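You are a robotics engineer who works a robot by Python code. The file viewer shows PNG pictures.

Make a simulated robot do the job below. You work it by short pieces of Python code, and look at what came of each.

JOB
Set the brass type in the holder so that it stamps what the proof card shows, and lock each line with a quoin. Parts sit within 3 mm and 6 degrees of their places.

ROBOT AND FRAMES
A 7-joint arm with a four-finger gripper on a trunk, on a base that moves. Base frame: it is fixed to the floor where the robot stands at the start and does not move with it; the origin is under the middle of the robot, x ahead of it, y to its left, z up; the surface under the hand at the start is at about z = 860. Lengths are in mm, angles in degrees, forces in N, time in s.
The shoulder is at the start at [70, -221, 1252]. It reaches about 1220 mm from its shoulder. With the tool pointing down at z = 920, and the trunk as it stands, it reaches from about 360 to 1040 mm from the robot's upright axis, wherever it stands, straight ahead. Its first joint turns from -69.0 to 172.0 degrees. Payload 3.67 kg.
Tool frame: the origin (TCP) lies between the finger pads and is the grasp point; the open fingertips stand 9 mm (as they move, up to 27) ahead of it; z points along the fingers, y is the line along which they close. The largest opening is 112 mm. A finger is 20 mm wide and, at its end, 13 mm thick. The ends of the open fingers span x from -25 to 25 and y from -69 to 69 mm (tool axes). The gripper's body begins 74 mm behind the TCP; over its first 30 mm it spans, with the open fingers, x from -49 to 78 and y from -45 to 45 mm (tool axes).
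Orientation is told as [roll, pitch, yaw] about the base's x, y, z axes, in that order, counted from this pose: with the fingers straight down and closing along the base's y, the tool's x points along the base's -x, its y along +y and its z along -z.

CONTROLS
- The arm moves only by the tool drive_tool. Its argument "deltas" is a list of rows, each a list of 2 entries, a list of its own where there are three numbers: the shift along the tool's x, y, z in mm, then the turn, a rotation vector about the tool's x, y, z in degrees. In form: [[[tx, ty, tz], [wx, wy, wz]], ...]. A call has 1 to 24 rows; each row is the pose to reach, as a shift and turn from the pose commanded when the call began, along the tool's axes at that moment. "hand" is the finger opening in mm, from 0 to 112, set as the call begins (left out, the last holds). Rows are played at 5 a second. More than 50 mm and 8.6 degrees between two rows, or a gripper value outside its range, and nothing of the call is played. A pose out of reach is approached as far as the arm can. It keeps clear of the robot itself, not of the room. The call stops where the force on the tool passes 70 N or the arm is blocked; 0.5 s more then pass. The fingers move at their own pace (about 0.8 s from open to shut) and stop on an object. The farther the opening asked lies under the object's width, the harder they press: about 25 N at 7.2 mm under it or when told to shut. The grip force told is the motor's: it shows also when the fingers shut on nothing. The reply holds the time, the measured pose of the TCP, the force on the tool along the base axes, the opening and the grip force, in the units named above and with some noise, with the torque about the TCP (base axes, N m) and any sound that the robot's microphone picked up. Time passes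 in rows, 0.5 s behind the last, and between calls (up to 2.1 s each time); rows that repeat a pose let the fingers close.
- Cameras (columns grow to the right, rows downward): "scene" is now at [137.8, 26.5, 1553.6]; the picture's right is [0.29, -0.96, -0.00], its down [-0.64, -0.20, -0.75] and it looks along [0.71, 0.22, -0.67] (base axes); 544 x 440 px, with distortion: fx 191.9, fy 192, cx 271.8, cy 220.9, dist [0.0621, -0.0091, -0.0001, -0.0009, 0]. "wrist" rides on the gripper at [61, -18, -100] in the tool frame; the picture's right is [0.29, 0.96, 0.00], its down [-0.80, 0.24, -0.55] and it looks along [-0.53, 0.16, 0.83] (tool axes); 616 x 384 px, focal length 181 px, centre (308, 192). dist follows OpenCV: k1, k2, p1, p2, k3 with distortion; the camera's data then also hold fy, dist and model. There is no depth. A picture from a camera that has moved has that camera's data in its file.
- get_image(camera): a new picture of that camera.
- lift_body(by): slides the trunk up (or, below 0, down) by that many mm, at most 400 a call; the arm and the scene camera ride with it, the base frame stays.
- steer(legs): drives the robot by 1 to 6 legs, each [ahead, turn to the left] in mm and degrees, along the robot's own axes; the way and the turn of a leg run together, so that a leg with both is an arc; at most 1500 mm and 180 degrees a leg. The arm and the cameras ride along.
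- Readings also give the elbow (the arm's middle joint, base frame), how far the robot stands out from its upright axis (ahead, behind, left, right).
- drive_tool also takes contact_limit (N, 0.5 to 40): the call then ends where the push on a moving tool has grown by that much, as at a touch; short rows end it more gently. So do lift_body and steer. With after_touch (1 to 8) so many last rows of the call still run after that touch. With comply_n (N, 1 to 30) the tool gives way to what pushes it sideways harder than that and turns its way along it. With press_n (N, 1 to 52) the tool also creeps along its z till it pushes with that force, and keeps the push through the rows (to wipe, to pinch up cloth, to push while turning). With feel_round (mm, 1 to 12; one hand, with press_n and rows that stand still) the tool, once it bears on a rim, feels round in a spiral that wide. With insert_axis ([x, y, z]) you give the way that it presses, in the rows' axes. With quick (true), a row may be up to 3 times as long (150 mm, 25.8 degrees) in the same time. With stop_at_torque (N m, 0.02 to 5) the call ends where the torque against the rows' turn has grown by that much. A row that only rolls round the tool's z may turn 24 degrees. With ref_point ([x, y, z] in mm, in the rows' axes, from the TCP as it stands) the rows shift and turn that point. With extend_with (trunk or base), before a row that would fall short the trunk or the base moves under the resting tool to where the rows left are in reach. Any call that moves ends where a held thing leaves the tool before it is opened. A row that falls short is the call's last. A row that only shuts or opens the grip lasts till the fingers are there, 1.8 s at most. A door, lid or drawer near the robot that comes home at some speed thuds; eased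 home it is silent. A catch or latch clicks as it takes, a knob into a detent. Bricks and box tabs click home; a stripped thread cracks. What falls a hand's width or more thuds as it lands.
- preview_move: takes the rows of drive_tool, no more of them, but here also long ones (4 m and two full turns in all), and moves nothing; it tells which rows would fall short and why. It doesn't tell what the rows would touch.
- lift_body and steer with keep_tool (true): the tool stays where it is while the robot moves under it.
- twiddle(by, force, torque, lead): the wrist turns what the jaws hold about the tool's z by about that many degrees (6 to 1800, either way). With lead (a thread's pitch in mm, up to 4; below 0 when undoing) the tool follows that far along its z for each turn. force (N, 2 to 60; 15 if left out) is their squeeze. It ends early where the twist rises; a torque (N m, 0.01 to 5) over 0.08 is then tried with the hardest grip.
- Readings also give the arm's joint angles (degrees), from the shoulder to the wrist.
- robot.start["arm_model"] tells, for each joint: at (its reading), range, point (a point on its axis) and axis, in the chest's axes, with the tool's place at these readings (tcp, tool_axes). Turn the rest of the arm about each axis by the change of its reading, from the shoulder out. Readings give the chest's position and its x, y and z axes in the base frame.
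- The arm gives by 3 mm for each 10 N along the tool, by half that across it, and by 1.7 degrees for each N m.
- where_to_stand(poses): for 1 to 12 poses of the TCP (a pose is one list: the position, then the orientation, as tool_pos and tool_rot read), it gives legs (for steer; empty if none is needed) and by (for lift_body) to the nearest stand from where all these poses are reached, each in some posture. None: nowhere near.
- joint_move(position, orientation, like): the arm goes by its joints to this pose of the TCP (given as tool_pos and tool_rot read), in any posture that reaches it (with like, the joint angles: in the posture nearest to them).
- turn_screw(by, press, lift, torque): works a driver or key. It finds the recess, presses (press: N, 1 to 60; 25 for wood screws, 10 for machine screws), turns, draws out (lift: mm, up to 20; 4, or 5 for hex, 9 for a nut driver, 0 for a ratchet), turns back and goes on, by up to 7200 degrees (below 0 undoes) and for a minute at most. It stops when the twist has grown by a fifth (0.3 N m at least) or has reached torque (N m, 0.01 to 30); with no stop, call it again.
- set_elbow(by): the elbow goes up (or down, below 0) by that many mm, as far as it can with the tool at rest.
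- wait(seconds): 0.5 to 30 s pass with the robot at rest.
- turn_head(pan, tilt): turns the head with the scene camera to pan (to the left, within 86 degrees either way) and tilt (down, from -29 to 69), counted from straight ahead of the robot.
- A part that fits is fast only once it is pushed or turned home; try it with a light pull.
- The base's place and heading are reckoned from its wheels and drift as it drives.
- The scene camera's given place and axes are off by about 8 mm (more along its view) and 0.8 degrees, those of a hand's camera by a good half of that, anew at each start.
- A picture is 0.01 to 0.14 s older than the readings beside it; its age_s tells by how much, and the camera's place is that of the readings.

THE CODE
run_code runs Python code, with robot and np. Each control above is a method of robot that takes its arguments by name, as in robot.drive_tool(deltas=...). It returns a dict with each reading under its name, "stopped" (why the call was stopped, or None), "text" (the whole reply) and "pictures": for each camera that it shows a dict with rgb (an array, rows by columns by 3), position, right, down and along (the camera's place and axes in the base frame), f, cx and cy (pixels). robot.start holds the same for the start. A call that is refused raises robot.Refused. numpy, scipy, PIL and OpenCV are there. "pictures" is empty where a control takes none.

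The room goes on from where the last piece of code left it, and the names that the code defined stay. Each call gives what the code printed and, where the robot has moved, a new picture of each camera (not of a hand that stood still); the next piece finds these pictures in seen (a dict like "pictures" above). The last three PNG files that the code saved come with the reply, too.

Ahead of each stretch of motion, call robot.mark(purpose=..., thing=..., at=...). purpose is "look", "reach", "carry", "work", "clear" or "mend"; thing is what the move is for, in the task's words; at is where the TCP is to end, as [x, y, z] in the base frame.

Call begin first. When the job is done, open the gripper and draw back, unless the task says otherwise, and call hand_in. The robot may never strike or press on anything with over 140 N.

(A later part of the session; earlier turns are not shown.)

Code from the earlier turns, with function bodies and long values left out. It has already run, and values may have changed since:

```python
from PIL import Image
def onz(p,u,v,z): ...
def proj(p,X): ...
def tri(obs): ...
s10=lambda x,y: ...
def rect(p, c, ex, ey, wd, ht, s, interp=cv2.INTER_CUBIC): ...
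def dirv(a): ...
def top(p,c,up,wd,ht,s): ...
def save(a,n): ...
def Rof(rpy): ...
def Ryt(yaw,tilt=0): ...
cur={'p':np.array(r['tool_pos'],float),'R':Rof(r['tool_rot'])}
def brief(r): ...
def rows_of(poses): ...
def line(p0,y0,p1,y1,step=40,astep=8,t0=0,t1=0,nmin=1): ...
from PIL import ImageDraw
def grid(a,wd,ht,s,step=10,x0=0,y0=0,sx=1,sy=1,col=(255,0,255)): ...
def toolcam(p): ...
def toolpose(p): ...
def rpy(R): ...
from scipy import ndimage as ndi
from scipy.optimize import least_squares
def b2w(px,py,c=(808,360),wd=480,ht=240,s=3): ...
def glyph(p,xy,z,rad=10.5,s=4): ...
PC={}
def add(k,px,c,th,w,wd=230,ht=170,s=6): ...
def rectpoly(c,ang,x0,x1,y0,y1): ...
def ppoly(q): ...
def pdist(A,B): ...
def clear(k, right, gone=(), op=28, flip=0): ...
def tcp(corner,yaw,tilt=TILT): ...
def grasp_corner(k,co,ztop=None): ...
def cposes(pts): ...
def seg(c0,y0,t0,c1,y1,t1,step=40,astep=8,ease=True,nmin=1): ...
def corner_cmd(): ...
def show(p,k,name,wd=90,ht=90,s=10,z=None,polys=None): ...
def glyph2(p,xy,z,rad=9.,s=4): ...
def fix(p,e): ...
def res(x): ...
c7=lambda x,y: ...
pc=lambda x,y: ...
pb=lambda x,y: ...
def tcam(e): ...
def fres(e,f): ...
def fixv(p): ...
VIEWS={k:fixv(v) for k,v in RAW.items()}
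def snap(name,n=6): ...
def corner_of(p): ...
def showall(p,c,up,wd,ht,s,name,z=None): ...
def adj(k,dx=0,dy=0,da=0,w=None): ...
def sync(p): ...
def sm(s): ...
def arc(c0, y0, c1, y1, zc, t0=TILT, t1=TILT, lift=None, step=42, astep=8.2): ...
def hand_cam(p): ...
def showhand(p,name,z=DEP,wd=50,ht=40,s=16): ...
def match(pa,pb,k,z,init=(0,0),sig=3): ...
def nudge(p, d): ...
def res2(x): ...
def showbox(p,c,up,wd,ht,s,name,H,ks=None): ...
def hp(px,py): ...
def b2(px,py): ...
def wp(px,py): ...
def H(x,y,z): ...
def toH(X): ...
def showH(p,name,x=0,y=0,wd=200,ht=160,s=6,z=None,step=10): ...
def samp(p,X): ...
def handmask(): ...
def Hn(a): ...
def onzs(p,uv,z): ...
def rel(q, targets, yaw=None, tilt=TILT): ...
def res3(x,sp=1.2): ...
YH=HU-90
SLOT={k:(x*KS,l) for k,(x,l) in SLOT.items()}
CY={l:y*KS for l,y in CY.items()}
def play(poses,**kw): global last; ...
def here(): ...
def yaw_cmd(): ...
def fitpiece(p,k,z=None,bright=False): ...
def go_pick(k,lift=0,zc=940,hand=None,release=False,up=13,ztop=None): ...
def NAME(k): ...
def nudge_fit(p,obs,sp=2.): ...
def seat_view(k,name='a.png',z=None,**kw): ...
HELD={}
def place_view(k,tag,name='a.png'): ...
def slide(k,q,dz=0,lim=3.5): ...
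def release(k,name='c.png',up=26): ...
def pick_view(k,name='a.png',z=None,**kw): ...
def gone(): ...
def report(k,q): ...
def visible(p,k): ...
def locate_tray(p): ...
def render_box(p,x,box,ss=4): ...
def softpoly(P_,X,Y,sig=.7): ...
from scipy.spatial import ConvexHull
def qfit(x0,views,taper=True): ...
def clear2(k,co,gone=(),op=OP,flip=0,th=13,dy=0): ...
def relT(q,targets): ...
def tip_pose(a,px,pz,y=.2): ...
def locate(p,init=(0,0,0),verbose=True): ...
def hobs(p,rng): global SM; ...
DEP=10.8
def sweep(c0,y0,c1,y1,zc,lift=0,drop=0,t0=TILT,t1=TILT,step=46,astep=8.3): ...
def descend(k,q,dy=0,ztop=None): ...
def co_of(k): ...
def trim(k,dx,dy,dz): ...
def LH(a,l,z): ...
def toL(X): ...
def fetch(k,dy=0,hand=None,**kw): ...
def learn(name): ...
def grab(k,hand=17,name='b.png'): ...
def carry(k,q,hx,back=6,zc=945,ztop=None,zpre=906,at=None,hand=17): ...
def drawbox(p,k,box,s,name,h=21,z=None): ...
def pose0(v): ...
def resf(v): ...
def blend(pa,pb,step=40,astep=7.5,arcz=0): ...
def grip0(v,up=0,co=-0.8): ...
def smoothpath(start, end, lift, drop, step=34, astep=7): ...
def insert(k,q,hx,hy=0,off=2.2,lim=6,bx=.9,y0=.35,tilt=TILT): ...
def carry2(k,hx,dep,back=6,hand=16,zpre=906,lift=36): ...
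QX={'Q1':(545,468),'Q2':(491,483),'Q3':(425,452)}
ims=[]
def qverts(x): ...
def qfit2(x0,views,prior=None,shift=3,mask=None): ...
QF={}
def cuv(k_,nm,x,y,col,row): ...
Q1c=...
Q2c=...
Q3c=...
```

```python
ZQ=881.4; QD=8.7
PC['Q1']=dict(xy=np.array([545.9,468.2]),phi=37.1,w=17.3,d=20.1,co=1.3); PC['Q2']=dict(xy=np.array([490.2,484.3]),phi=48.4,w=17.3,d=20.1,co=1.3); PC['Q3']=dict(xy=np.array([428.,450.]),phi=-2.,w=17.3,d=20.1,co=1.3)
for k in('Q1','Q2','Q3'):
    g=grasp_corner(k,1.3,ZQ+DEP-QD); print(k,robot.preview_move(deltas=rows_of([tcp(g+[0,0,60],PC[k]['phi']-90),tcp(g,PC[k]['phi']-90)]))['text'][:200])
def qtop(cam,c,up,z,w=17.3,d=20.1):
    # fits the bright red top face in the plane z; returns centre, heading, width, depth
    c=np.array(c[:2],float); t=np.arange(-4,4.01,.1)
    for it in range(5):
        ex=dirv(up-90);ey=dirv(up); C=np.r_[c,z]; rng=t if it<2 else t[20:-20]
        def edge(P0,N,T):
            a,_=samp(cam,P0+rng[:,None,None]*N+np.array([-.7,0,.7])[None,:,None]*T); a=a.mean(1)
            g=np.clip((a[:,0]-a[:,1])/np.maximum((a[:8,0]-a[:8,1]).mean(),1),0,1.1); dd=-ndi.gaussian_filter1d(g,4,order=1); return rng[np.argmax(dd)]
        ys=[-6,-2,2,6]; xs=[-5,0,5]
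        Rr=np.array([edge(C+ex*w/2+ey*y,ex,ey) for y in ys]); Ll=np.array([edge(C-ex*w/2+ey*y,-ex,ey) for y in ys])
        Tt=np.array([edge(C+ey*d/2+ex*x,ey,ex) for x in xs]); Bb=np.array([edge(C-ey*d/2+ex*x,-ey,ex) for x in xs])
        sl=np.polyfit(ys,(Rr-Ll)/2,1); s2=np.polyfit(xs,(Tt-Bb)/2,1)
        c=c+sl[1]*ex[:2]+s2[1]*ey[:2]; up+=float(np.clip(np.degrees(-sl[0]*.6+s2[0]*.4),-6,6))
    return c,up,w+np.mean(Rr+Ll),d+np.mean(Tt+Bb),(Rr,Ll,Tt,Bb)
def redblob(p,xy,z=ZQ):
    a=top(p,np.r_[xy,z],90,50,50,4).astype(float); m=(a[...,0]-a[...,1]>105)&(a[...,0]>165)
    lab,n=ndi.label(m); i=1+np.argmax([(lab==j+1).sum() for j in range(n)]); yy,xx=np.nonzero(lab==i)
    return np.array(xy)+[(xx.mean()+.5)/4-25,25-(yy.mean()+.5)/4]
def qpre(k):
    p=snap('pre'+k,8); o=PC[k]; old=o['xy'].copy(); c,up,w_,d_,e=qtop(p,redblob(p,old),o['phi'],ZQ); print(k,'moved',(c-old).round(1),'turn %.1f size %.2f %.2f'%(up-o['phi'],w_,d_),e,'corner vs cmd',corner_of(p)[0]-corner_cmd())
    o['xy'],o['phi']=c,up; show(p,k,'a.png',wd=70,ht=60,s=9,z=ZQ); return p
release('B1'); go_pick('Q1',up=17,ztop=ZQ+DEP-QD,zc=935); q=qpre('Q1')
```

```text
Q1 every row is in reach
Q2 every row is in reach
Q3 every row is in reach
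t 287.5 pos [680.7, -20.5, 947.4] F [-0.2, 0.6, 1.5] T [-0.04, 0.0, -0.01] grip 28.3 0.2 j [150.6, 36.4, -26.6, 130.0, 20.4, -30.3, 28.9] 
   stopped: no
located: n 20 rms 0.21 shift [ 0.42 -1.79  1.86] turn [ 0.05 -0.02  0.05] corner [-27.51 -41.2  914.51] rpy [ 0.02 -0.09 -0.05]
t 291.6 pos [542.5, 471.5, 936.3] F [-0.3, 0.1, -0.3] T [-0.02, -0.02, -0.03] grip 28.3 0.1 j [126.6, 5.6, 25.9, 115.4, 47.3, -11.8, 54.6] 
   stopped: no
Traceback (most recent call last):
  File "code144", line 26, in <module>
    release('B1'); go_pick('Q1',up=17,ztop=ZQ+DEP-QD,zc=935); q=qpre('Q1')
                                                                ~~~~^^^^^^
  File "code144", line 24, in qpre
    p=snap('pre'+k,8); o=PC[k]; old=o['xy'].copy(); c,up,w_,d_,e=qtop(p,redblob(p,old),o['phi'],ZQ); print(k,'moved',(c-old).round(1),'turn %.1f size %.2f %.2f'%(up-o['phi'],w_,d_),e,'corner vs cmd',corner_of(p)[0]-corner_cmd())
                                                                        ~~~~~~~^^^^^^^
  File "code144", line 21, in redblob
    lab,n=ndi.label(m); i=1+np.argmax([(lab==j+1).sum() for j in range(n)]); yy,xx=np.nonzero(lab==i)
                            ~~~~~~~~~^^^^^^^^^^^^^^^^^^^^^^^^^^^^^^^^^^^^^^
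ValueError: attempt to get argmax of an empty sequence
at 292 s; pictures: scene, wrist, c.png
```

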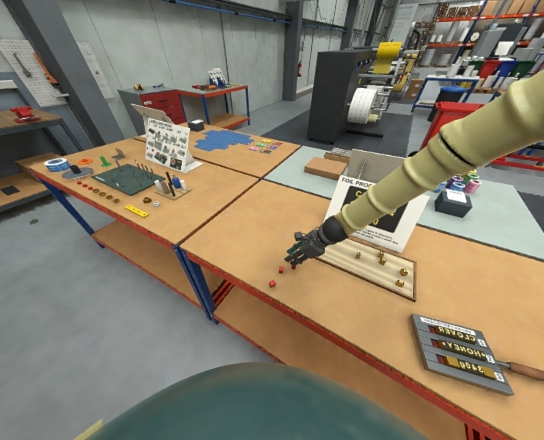

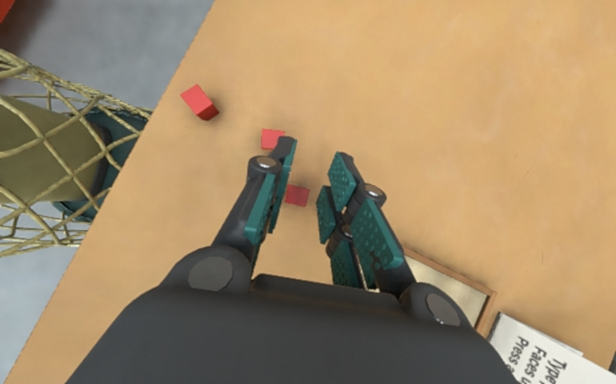

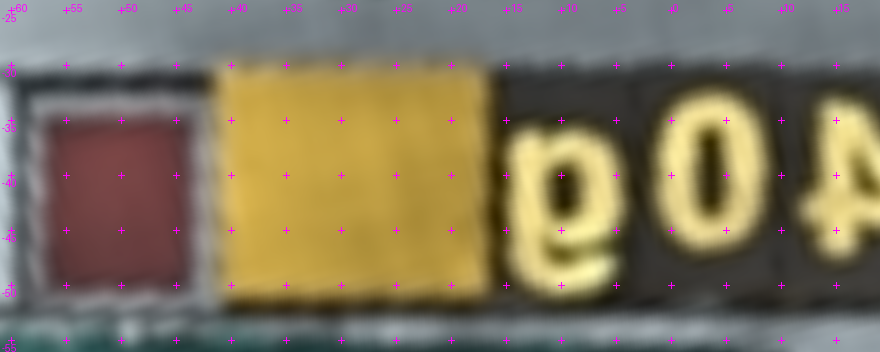

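```python
def qtop(cam,c,up,z,w=17.3,d=20.1):
    c=np.array(c[:2],float); t=np.arange(-4,4.01,.1)
    for it in range(5):
        ex=dirv(up-90);ey=dirv(up); C=np.r_[c,z]; rng=t if it<2 else t[22:-22]
        def edge(P0,N,T):
            a,_=samp(cam,P0+rng[:,None,None]*N+np.array([-.7,0,.7])[None,:,None]*T); a=a.mean(1)
            dd=ndi.gaussian_filter1d(a[:,1],4,order=1); return rng[np.argmax(dd)]
        ys=[-6,-2,2,6]; xs=[-5,0,5]
        Rr=np.array([edge(C+ex*w/2+ey*y,ex,ey) for y in ys]); Ll=np.array([edge(C-ex*w/2+ey*y,-ex,ey) for y in ys])
        Tt=np.array([edge(C+ey*d/2+ex*x,ey,ex) for x in xs])
        sl=np.polyfit(ys,(Rr-Ll)/2,1); s2=np.polyfit(xs,Tt,1)
        c=c+sl[1]*ex[:2]+s2[1]*ey[:2]; up+=float(np.clip(np.degrees(-sl[0]*.7+s2[0]*.3),-6,6))
    return c,up,w+np.mean(Rr+Ll),(Rr,Ll,Tt)
def redblob(p,xy,z=ZQ):
    a=top(p,np.r_[xy,z],90,50,50,4).astype(float); m=(a[...,1]<.55*a[...,0])&(a[...,0]>110)
    lab,n=ndi.label(m); i=1+np.argmax([(lab==j+1).sum() for j in range(n)]); yy,xx=np.nonzero(lab==i)
    return np.array(xy)+[(xx.mean()+.5)/4-25,25-(yy.mean()+.5)/4]
def qpre(k,p=None):
    p=p or snap('pre'+k,8); o=PC[k]; old=o['xy'].copy(); c,up,w_,e=qtop(p,redblob(p,old),o['phi'],ZQ); print(k,'moved',(c-old).round(1),'turn %.1f width %.2f'%(up-o['phi'],w_),e,'corner vs cmd',corner_of(p)[0]-corner_cmd())
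    o['xy'],o['phi']=c,up; show(p,k,'a.png',wd=70,ht=60,s=9,z=ZQ); return p
q=qpre('Q1',VIEWS['preQ1'])
PC['Q3']['xy']=redblob(q,PC['Q3']['xy']); print(PC['Q3']); show(q,'Q3','b.png',wd=60,ht=60,s=9,z=ZQ)
```

```text
Q1 moved [-2.6 -0.4] turn 0.7 width 18.05 (array([0.4, 0.2, 0.5, 0.4]), array([0.4, 0.3, 0.5, 0.3]), array([ 0. , -0.1,  0. ])) corner vs cmd [-1.94 -0.97 -0.39]
{'xy': array([424.  , 452.39]), 'phi': -2.0, 'w': 17.3, 'd': 20.1, 'co': 1.3}
at 292 s; pictures: a.png, b.png
```

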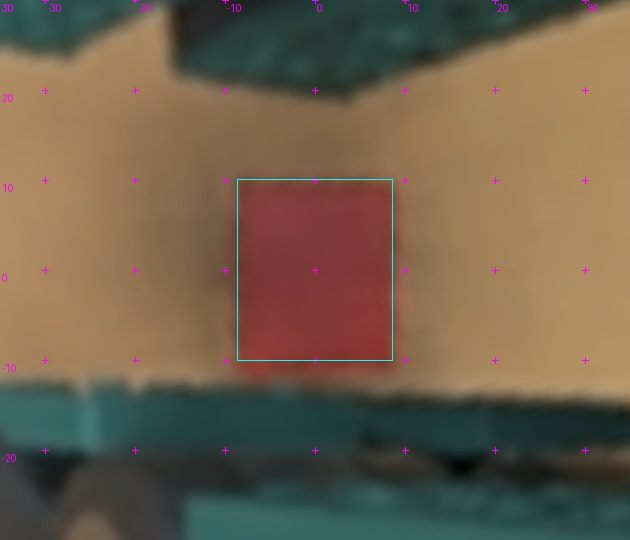

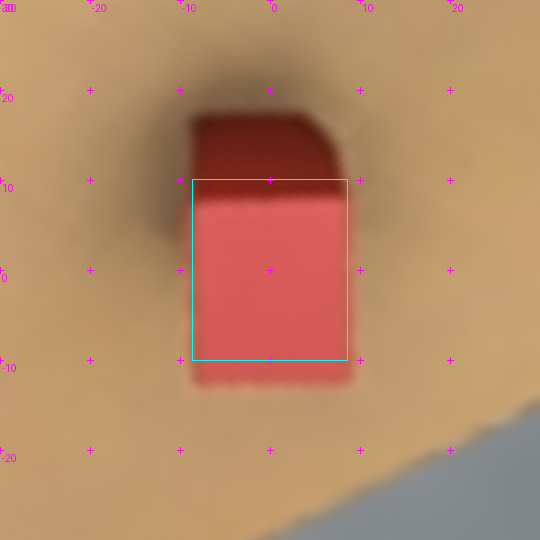

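```python
def qseat(k,name='b.png'):
    p=snap('at'+k,8); hc=hand_cam(p); c,up,w_,e=qtop(hc,redblob(hc,[-1,0],QD),90,QD,w=17.6,d=20.3); print('in hand',c.round(2),'turn %.1f width %.2f'%(up-90,w_),'corner depth (raw) %.1f'%(ZQ-corner_of(p)[0][2]))
    showhand(p,name,z=QD,wd=44,ht=36,s=15); return p
descend('Q1',q,ztop=ZQ+DEP-QD+.5); q=qseat('Q1')
```

```text
t 292.7 pos [543.2, 472.4, 907.4] F [-0.7, -0.2, -0.9] T [-0.01, 0.01, 0.04] grip 28.3 0.0 j [123.1, 6.3, 26.6, 114.2, 46.7, -10.1, 52.8] 
   stopped: no
in hand [-8.43  4.54] turn 15.1 width 19.28 corner depth (raw) 9.6
at 293 s; pictures: scene, wrist, b.png
```

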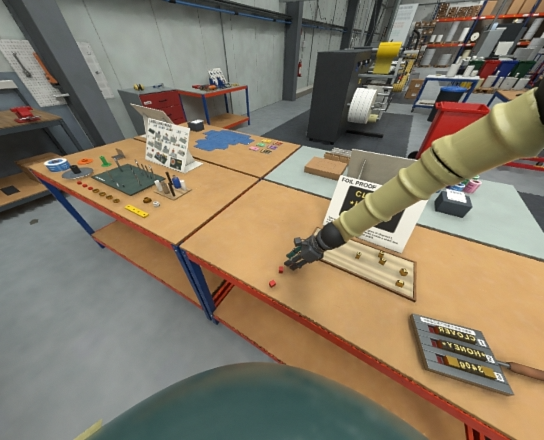

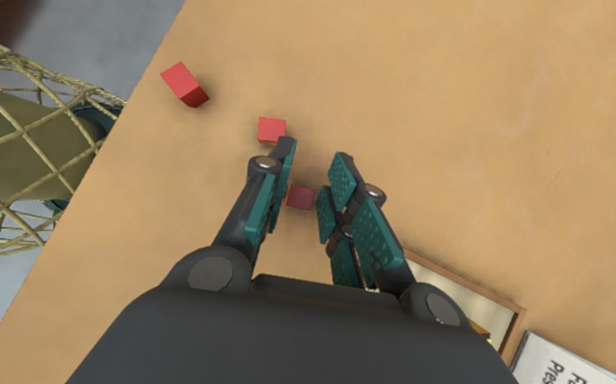

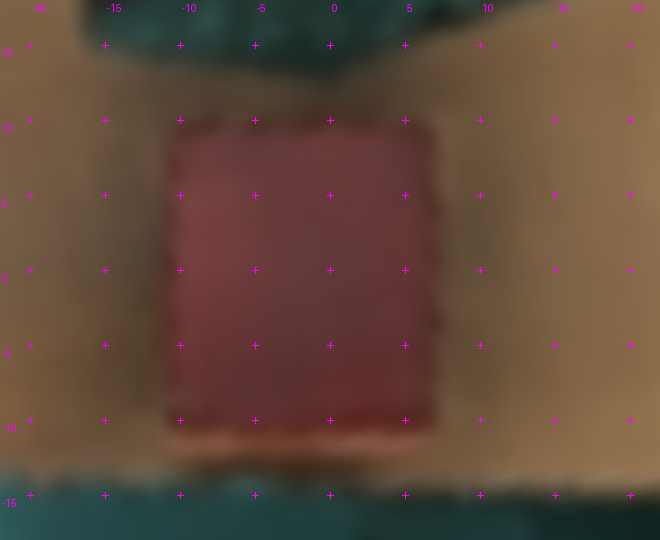

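```python
HELD['dep']=QD+1.6; print(grab('Q1',16,'a.png'))
def cmp_held(names,z,name='b.png'):
    save(np.hstack([grid(rect(hand_cam(VIEWS[n]),[0,0,z],[1,0,0],[0,1,0],30,30,15),30,30,15,step=5) for n in names]),name)
cmp_held(['heldQ1','heldB1','heldB2'],QD)
```

```text
t 293.8 pos [542.9, 471.6, 907.8] F [0.2, 0.0, 0.5] T [0.01, 0.02, 0.01] grip 21.0 14.4 j [123.2, 6.4, 26.6, 114.3, 46.7, -10.2, 52.8] 
   stopped: no
    ['mean force: [-0.09, -0.05, 0.51]']
True
at 294 s; pictures: scene, wrist, a.png, b.png
```

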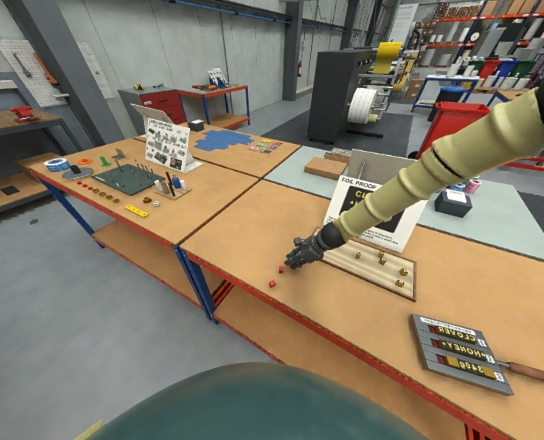

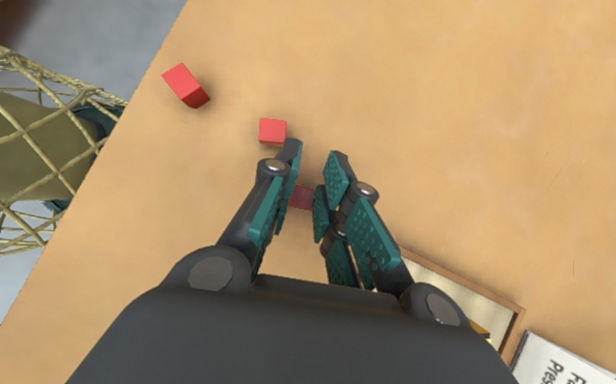

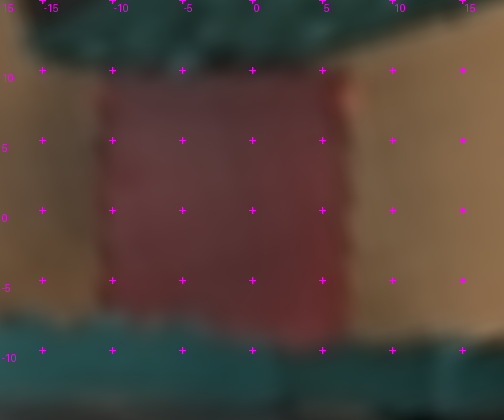

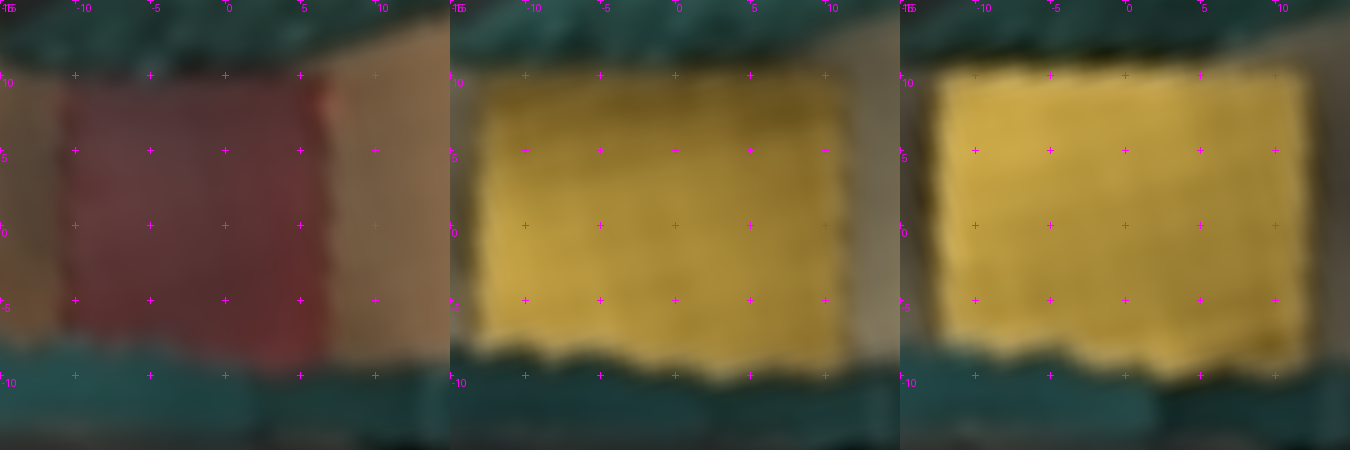

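```python
SLOT['Q1']=(-46.4,1); SLOT['Q2']=(-51.6,2); SLOT['Q3']=(-51.4,3)
def qcarry(k,hx):
    HELD['x']=hx; x,l=SLOT[k]; robot.mark(purpose="carry",thing="quoin",at=tcp(H(x-hx,CY[l],887),YH)[0].round().tolist())
    P_=smoothpath(here(),tcp(H(x-hx,CY[l],912),YH),48,16,step=44,astep=8.2); print(len(P_))
    while P_:
        r=play(P_[:24]); P_=P_[24:]
        if r['stopped']: return False
    PC[k]['gone']=True; return True
if qcarry('Q1',-1.95): q=place_view('Q1','over')
```

```text
21
t 298.4 pos [734.5, 44.0, 947.5] F [-0.9, -0.7, -0.8] T [-0.02, -0.05, 0.0] grip 21.0 15.1 j [144.4, 33.5, -17.8, 122.7, 22.8, -33.2, 34.2] 
   stopped: no
located: n 39 rms 0.14 shift [ 0.14 -0.43 -0.52] turn [-0.13  0.07 -0.2 ] corner [-42.32  40.93 911.8 ] rpy [ 0.03 -0.18 -0.31]
at 298 s; pictures: scene, wrist, a.png
```

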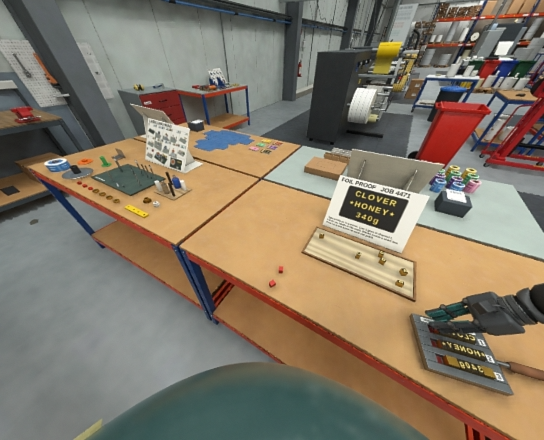

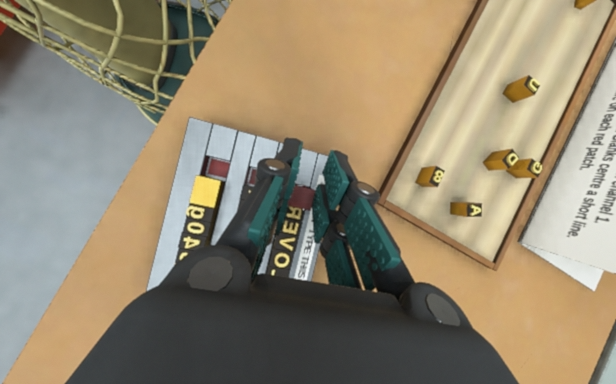

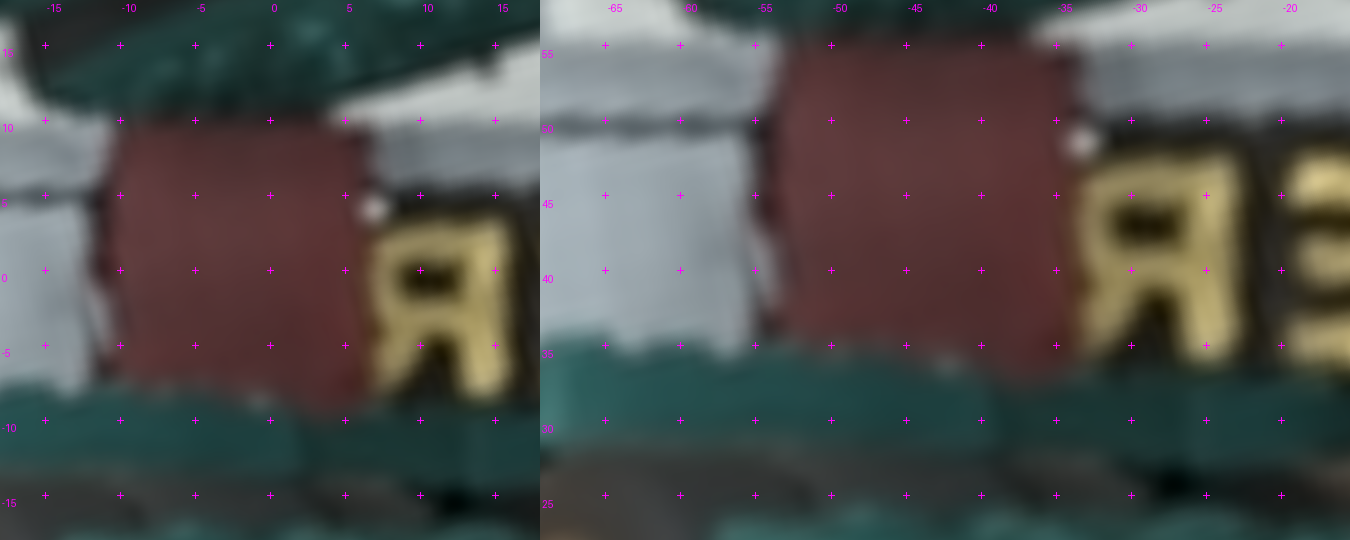

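```python
def qinsert(k,q,hx,lim=7,y0=.35):
    x,l=SLOT[k]; x-=hx; c=toH(corner_of(q)[0]); y=CY[l]+y0; y-=np.clip(.4*(c[1]-y),-.3,.3); x-=np.clip(.25*(c[0]-x),-.4,.4)
    yw=yaw_cmd()-np.clip(corner_of(q)[1][2]-YH,-1.5,1.5)*.6
    return play(rel(q,[H(x,y,z) for z in(907,902.5,899,896,893,890.5,888.5,887)],yaw=yw),contact_limit=lim)
SLOT['Q1']=(-46.6,1); r=qinsert('Q1',q,-1.9); print(r['text']); q=place_view('Q1','in')
```

```text
t 300.5 pos [734.4, 45.2, 923.2] F [3.7, -2.1, 2.7] T [-0.04, -0.13, 0.01] grip 21.0 14.1 j [141.6, 34.8, -16.3, 122.2, 22.7, -31.1, 33.0] 
   stopped: no
    ['heard: snap']
t: 300.5
tool_pos: [734.4, 45.2, 923.2]
tool_rot: [0.3, 32.6, -50.2]
wrist_force: [3.7, -2.1, 2.7]
wrist_torque: [-0.04, -0.13, 0.01]
grip_width: 21.0
grip_force: 14.1
joint angles: [141.6, 34.8, -16.3, 122.2, 22.7, -31.1, 33.0]
elbow: [699.5, -166.5, 1561.8]
joints allow a turn about the tool's z of: [180.0, -280.0]
trunk travel left (down, up): [-701.0, 139.0]
robot x, y, heading: [91.5, 33.1, 37.3]
stands out: [590.0, 280.0, 300.0, 613.0]
chest position: [92.3, 30.8, 1253.8]
chest axes: [[0.7952, 0.6063, -0.0006], [-0.6063, 0.7952, 0.0009], [0.001, -0.0004, 1.0]]
head pan, tilt: [17.1, 41.8]
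heard: snap
located: n 39 rms 0.12 shift [-0.19  0.4   0.46] turn [-0.05  0.05 -0.15] corner [-44.75  40.45 888.07] rpy [ 0.01 -0.38  0.22]
at 300 s; pictures: scene, wrist, a.png
```

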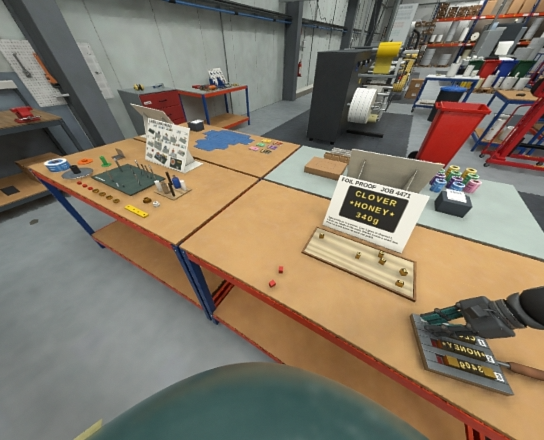

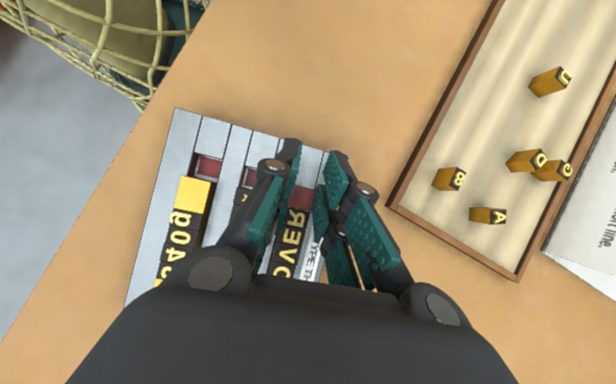

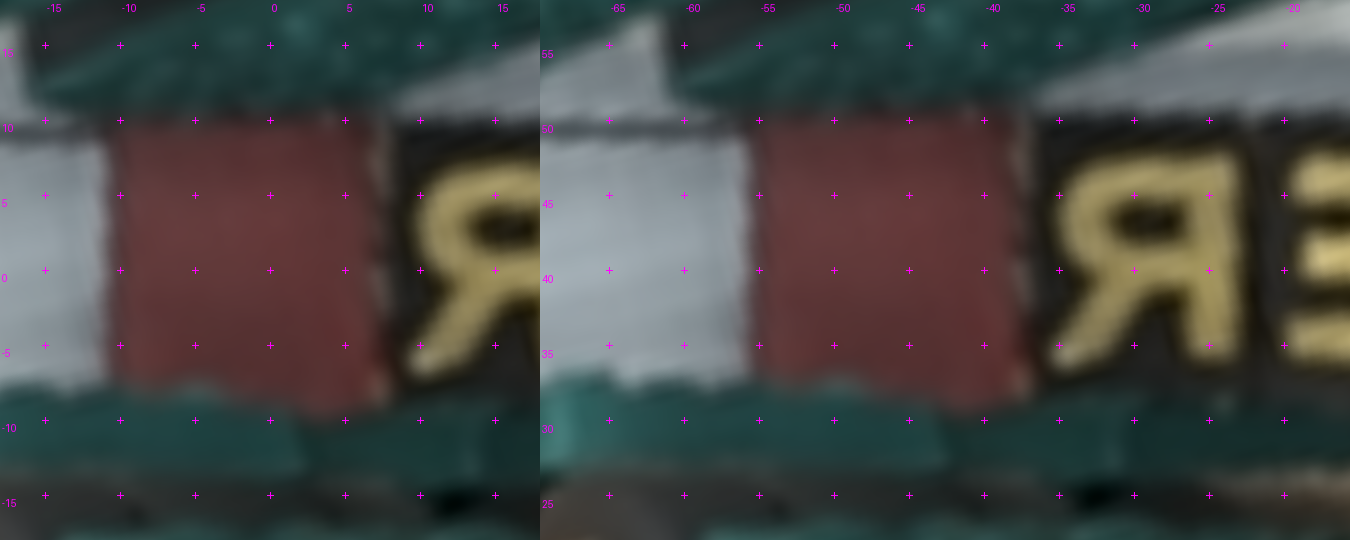

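```python
def qpull(k,lim=6):
    robot.mark(purpose="work",thing="quoin",at=(cur['p']+[0,0,2]).round().tolist())
    p0=cur['p'].copy(); r=play([(p0+[0,0,z],cur['R']) for z in(.8,1.6,2.4,3.2,4)],contact_limit=lim); print(r['stopped'])
    return place_view(k,'pull')
q=qpull('Q1')
```

```text
t 302.1 pos [734.4, 45.1, 923.2] F [1.8, -0.2, -2.9] T [0.04, -0.05, -0.04] grip 21.0 14.5 j [141.6, 34.9, -16.3, 122.2, 22.7, -31.1, 33.0] 
   stopped: stopped in row 5: the force on the tool changed by as much as was asked; the commanded pos
stopped in row 5: the force on the tool changed by as much as was asked; the commanded pose now lies on the row's line, as far along as the tool got
located: n 39 rms 0.12 shift [-0.05  0.38  0.29] turn [-0.05  0.06 -0.14] corner [-44.6   40.54 887.91] rpy [ 0.06 -0.34  0.25]
at 302 s; pictures: scene, wrist, a.png
```

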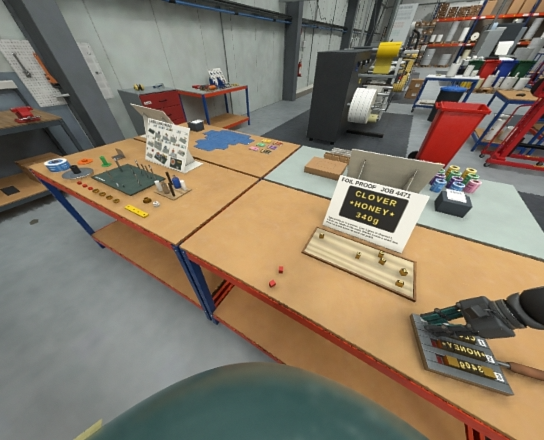

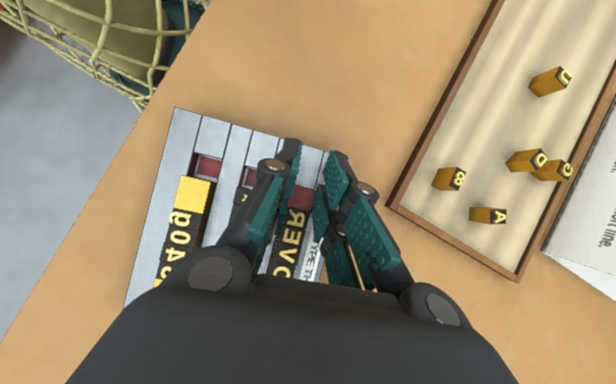

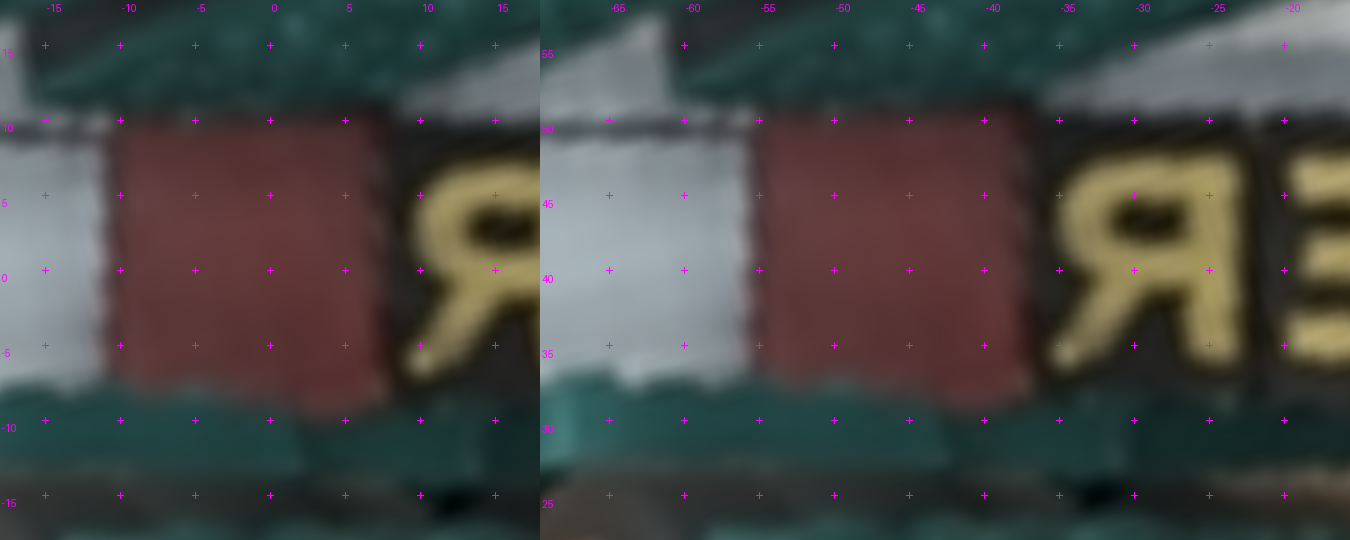

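```python
release('Q1'); PC['Q2']['xy']=np.array([488.5,484.0]); PC['Q2']['co']=1.0
go_pick('Q2',up=17,ztop=ZQ+DEP-QD,zc=935); q=qpre('Q2')
```

```text
t 303.4 pos [731.9, 43.8, 949.8] F [-0.4, 0.0, 0.5] T [-0.03, 0.03, -0.02] grip 28.6 0.1 j [144.8, 33.4, -17.8, 123.0, 22.7, -33.5, 34.0] 
   stopped: no
located: n 36 rms 0.13 shift [1.6  1.77 1.5 ] turn [-0.03  0.05 -0.12] corner [-45.93  39.04 915.68] rpy [0.04 0.15 0.14]
t 306.8 pos [481.8, 487.4, 936.1] F [0.2, -0.4, 0.0] T [-0.02, 0.0, 0.01] grip 28.6 0.1 j [127.1, -0.1, 28.0, 114.9, 43.7, -16.1, 53.9] 
   stopped: no
Q2 moved [-0.4 -1.1] turn -0.7 width 18.18 (array([0.4, 0.4, 0.5, 0.5]), array([0.3, 0.5, 0.5, 0.4]), array([0. , 0.1, 0. ])) corner vs cmd [-4.07 -1.47 -0.05]
at 307 s; pictures: scene, wrist, c.png, a.png
```

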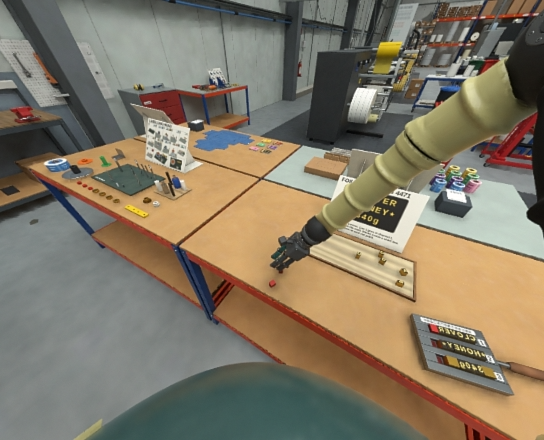

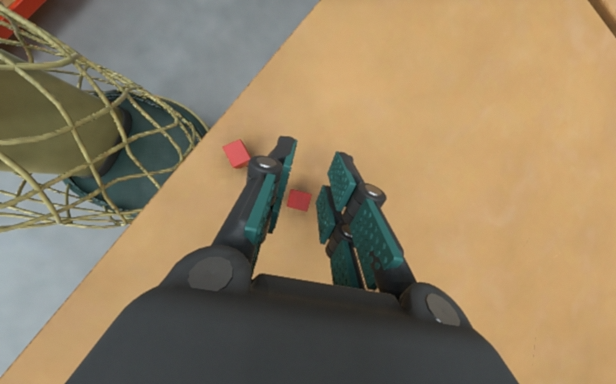

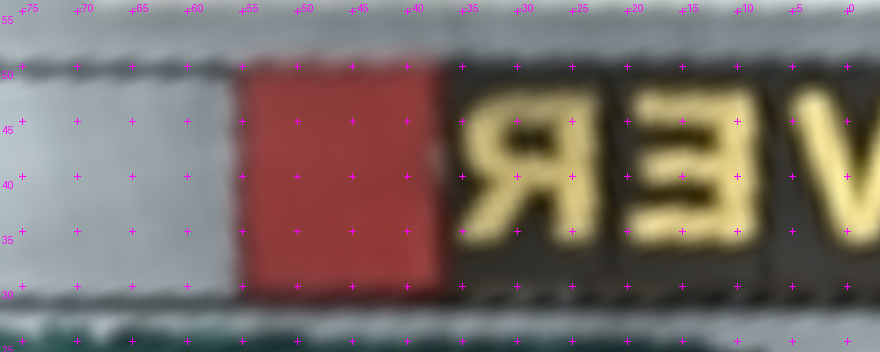

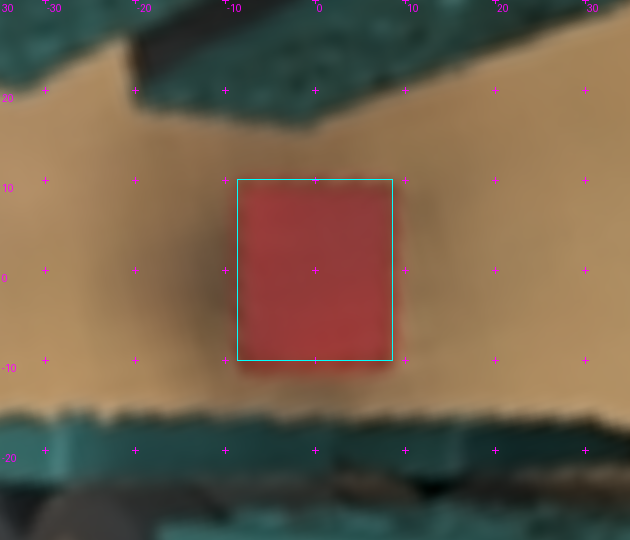

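```python
def qseat(k,name='b.png'):
    p=snap('at'+k,8); print('corner depth (raw) %.1f'%(ZQ-corner_of(p)[0][2]),'cmd %.1f'%(ZQ-corner_cmd()[2])); showhand(p,name,z=QD,wd=44,ht=36,s=15); return p
descend('Q2',q,dy=-.3,ztop=ZQ+DEP-QD+.5); q=qseat('Q2')
```

```text
t 307.9 pos [484.9, 487.4, 909.5] F [0.0, 0.8, 0.6] T [-0.02, -0.02, 0.0] grip 28.6 0.0 j [123.8, 0.6, 28.2, 113.8, 43.5, -14.0, 52.4] 
   stopped: no
corner depth (raw) 6.7 cmd 8.2
at 308 s; pictures: scene, wrist, b.png
```

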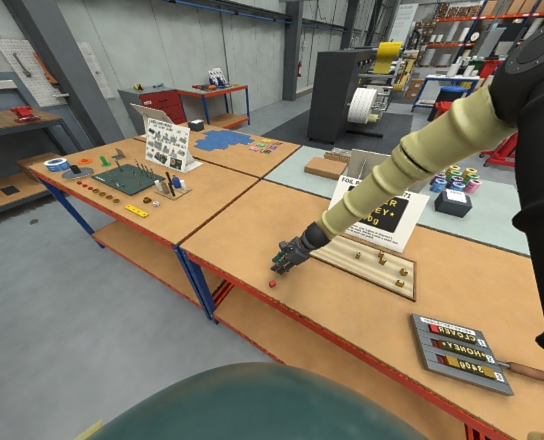

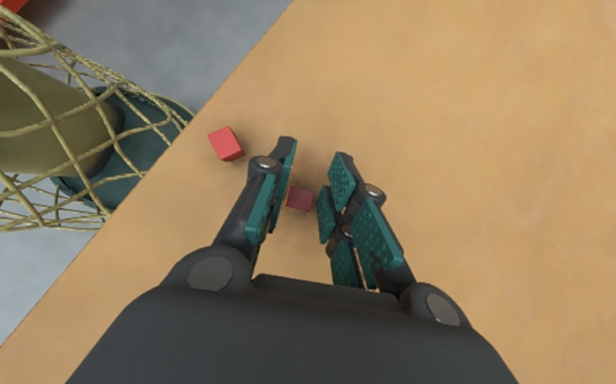

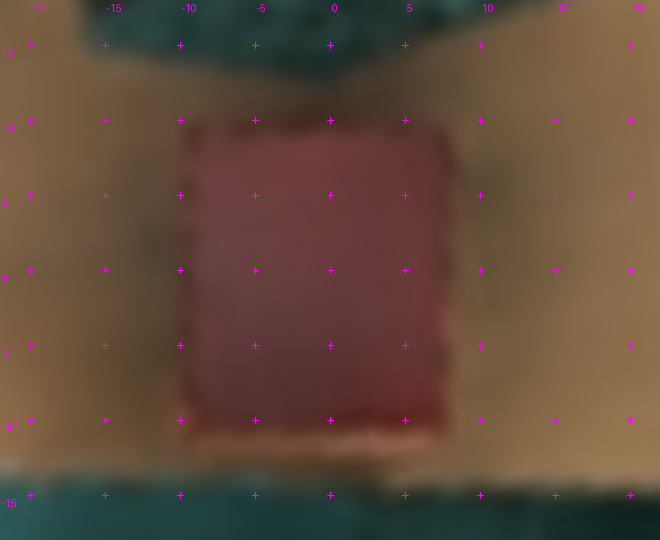

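```python
SLOT['Q2']=(-52.0,2)
if grab('Q2',16,'b.png') and qcarry('Q2',-0.8): q=place_view('Q2','over')
```

```text
t 308.7 pos [485.0, 487.3, 909.4] F [-0.5, 0.0, -0.4] T [0.03, 0.01, 0.03] grip 21.4 14.1 j [123.7, 0.6, 28.1, 113.8, 43.5, -14.1, 52.4] 
   stopped: no
    ['mean force: [-0.05, -0.08, 0.43]']
22
t 313.5 pos [695.8, 23.2, 947.2] F [0.4, -0.2, -0.7] T [-0.02, 0.02, 0.0] grip 21.4 14.4 j [147.3, 35.0, -20.5, 127.9, 21.9, -30.1, 32.3] 
   stopped: no
located: n 14 rms 0.11 shift [ 1.21 -0.35 -0.49] turn [-0.01  0.02 -0.1 ] corner [-52.24  -2.72 911.94] rpy [-0.09  0.06 -0.17]
at 314 s; pictures: scene, wrist, b.png, a.png
```

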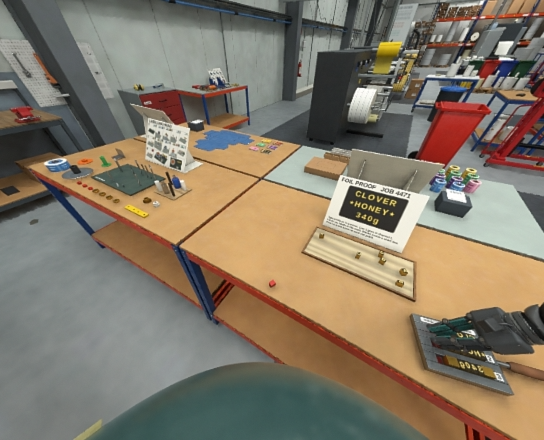

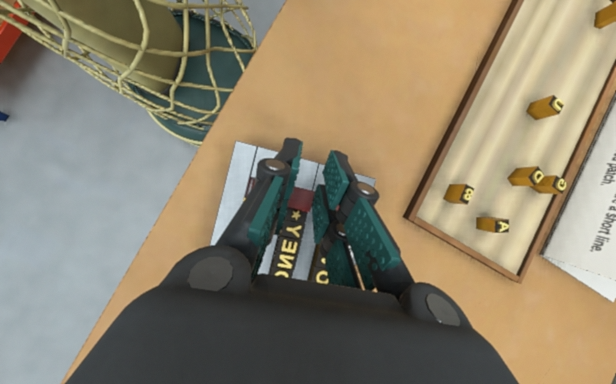

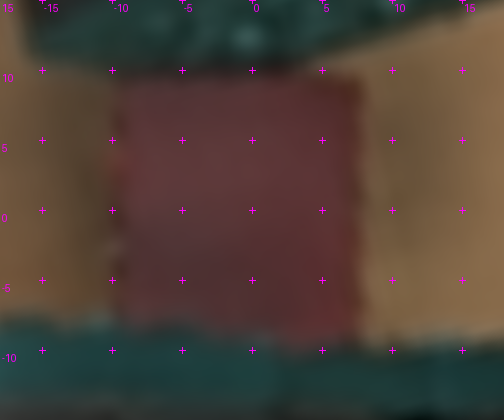

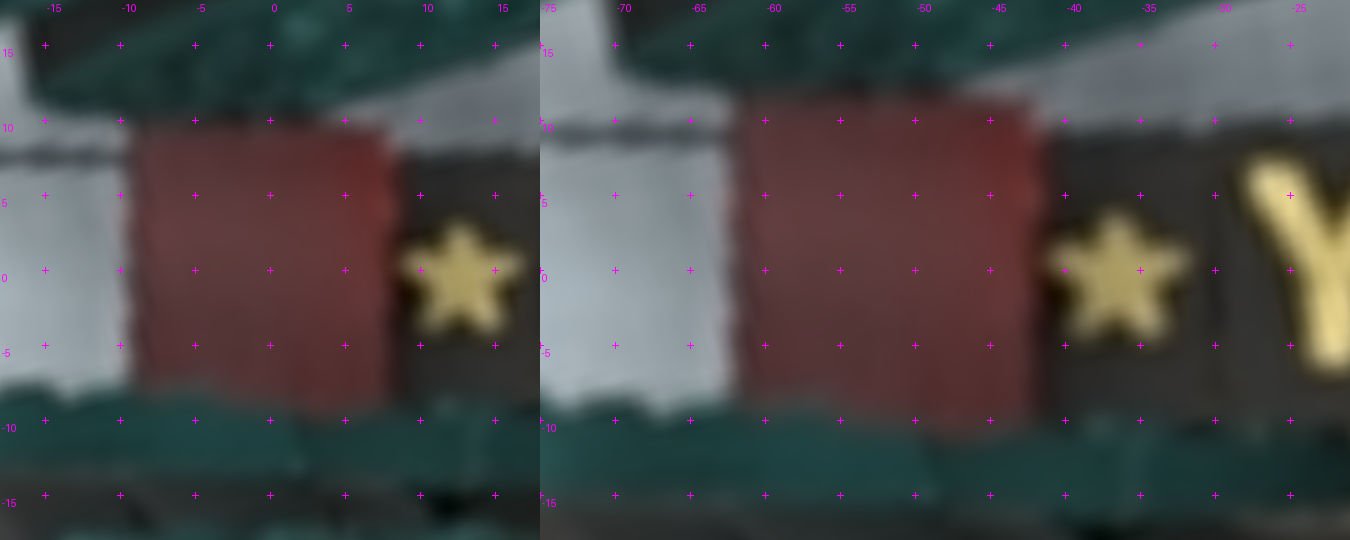

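```python
SLOT['Q2']=(-52.2,2); r=qinsert('Q2',q,-0.7,y0=-0.05,lim=8); q=place_view('Q2','in')
```

```text
t 315.6 pos [697.9, 24.3, 923.0] F [-1.7, 1.4, 3.4] T [0.0, 0.06, 0.0] grip 21.4 14.0 j [144.2, 36.7, -19.0, 126.7, 21.9, -28.6, 31.5] 
   stopped: no
    ['heard: snap']
located: n 18 rms 0.13 shift [1.66 0.2  3.4 ] turn [-0.02  0.03 -0.09] corner [-50.81   0.76 891.13] rpy [-0.13  0.01 -0.17]
at 316 s; pictures: scene, wrist, a.png
```

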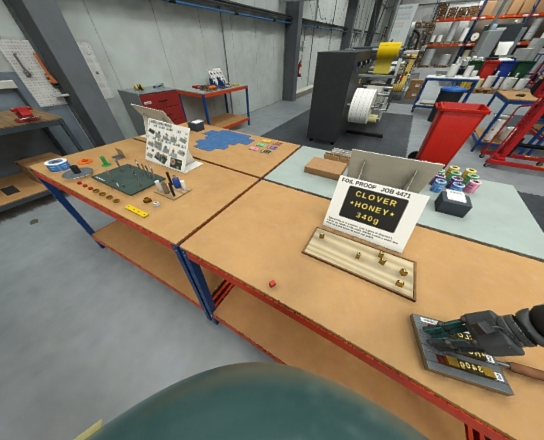

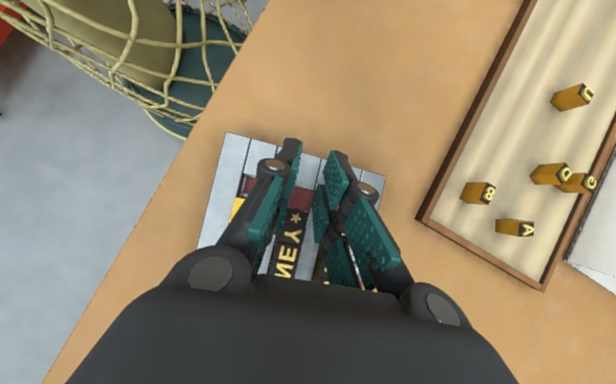

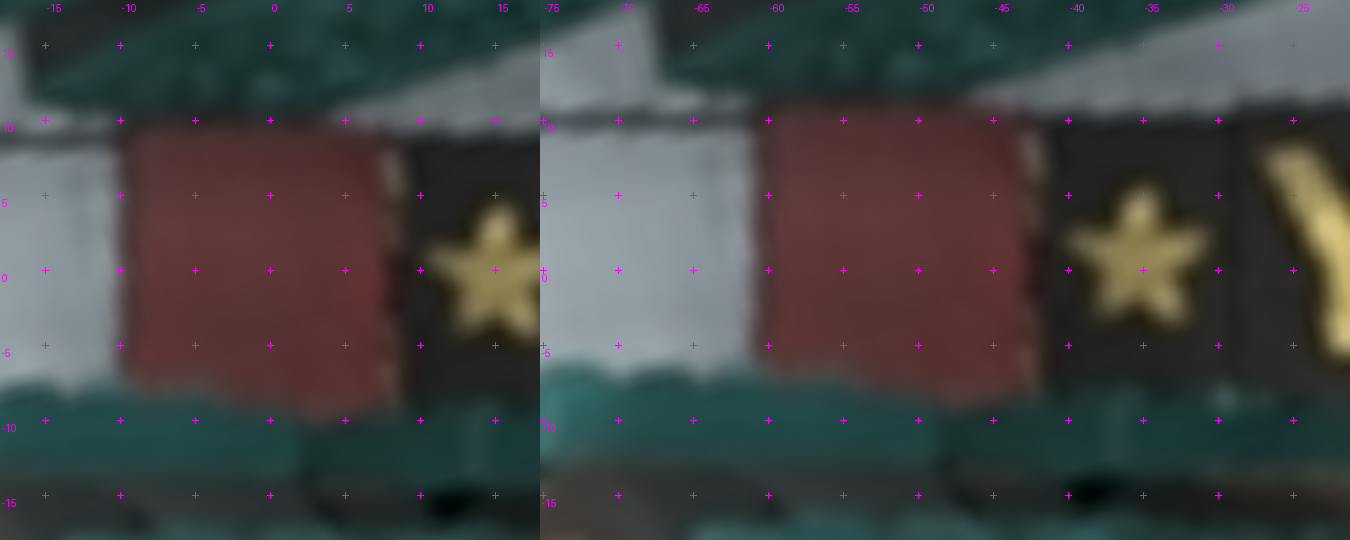

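```python
q=qpull('Q2',lim=6.5)
```

```text
t 317.0 pos [698.8, 23.9, 925.9] F [-0.7, 0.2, -0.9] T [-0.01, 0.01, 0.0] grip 21.4 14.2 j [144.5, 36.5, -19.1, 126.8, 22.0, -28.6, 31.6] 
   stopped: no
    ['heard: pop']
None
located: n 18 rms 0.12 shift [ 1.42 -1.04  3.  ] turn [-0.02  0.03 -0.09] corner [-50.45   0.75 892.66] rpy [ 0.03  0.08 -0.2 ]
at 317 s; pictures: scene, wrist, a.png
```

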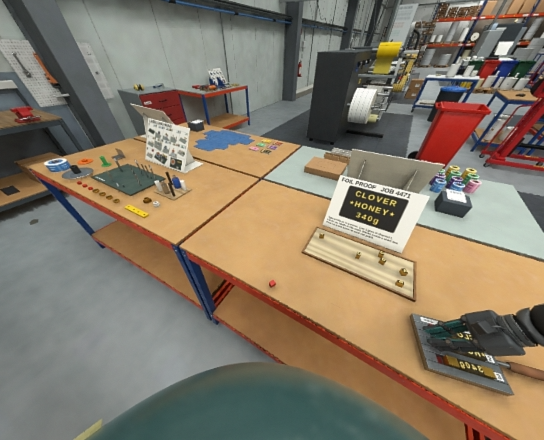

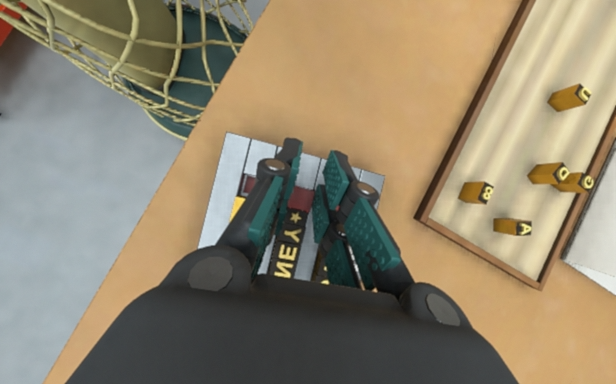

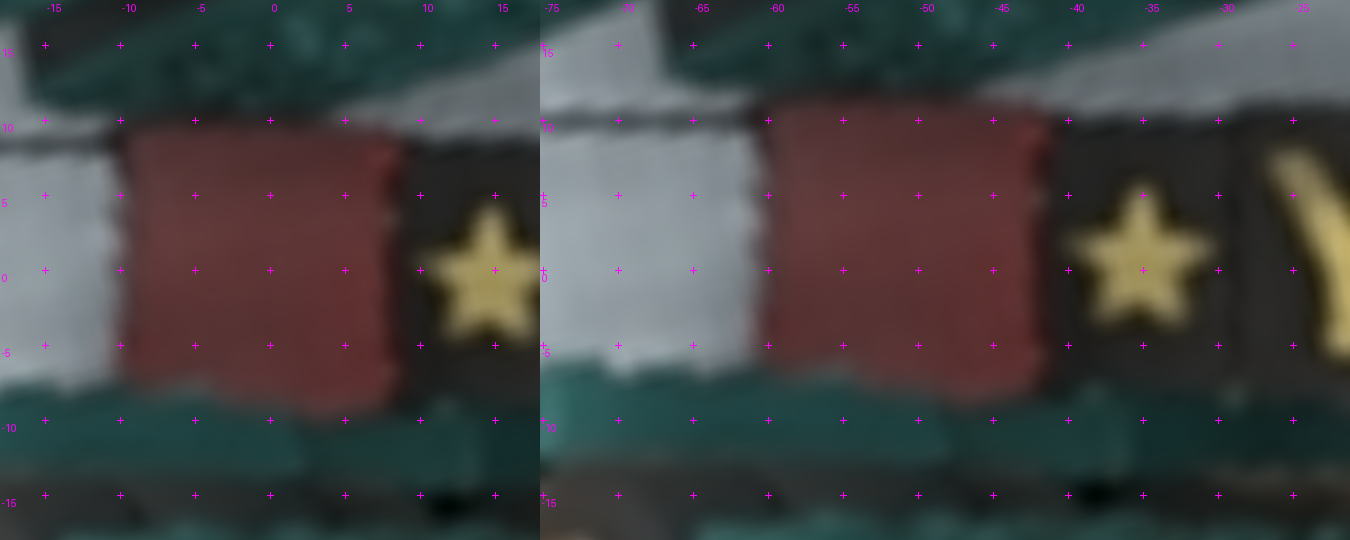

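```python
robot.mark(purpose="work",thing="quoin",at=(cur['p']+[0,0,-4]).round().tolist())
p0=cur['p'].copy()+H(-.3,0,0)-H(0,0,0)
r=play([(p0+[0,0,z],cur['R']) for z in(4,9,12,9,5,1,-1.5,-3.5,-5,-6.5,-8,-9.5)],contact_limit=11); q=place_view('Q2','in2')
```

```text
t 319.6 pos [698.8, 24.0, 924.6] F [0.6, -2.4, 1.1] T [-0.11, 0.04, 0.0] grip 21.4 14.4 j [144.3, 36.5, -19.0, 126.8, 22.0, -28.5, 31.5] 
   stopped: stopped in row 11: the force on the tool changed by as much as was asked; the commanded po
    ['heard: snap']
located: n 18 rms 0.12 shift [ 0.85 -0.18  2.61] turn [-0.01  0.03 -0.07] corner [-50.83   0.71 890.95] rpy [-0.12 -0.   -0.24]
at 320 s; pictures: scene, wrist, a.png
```

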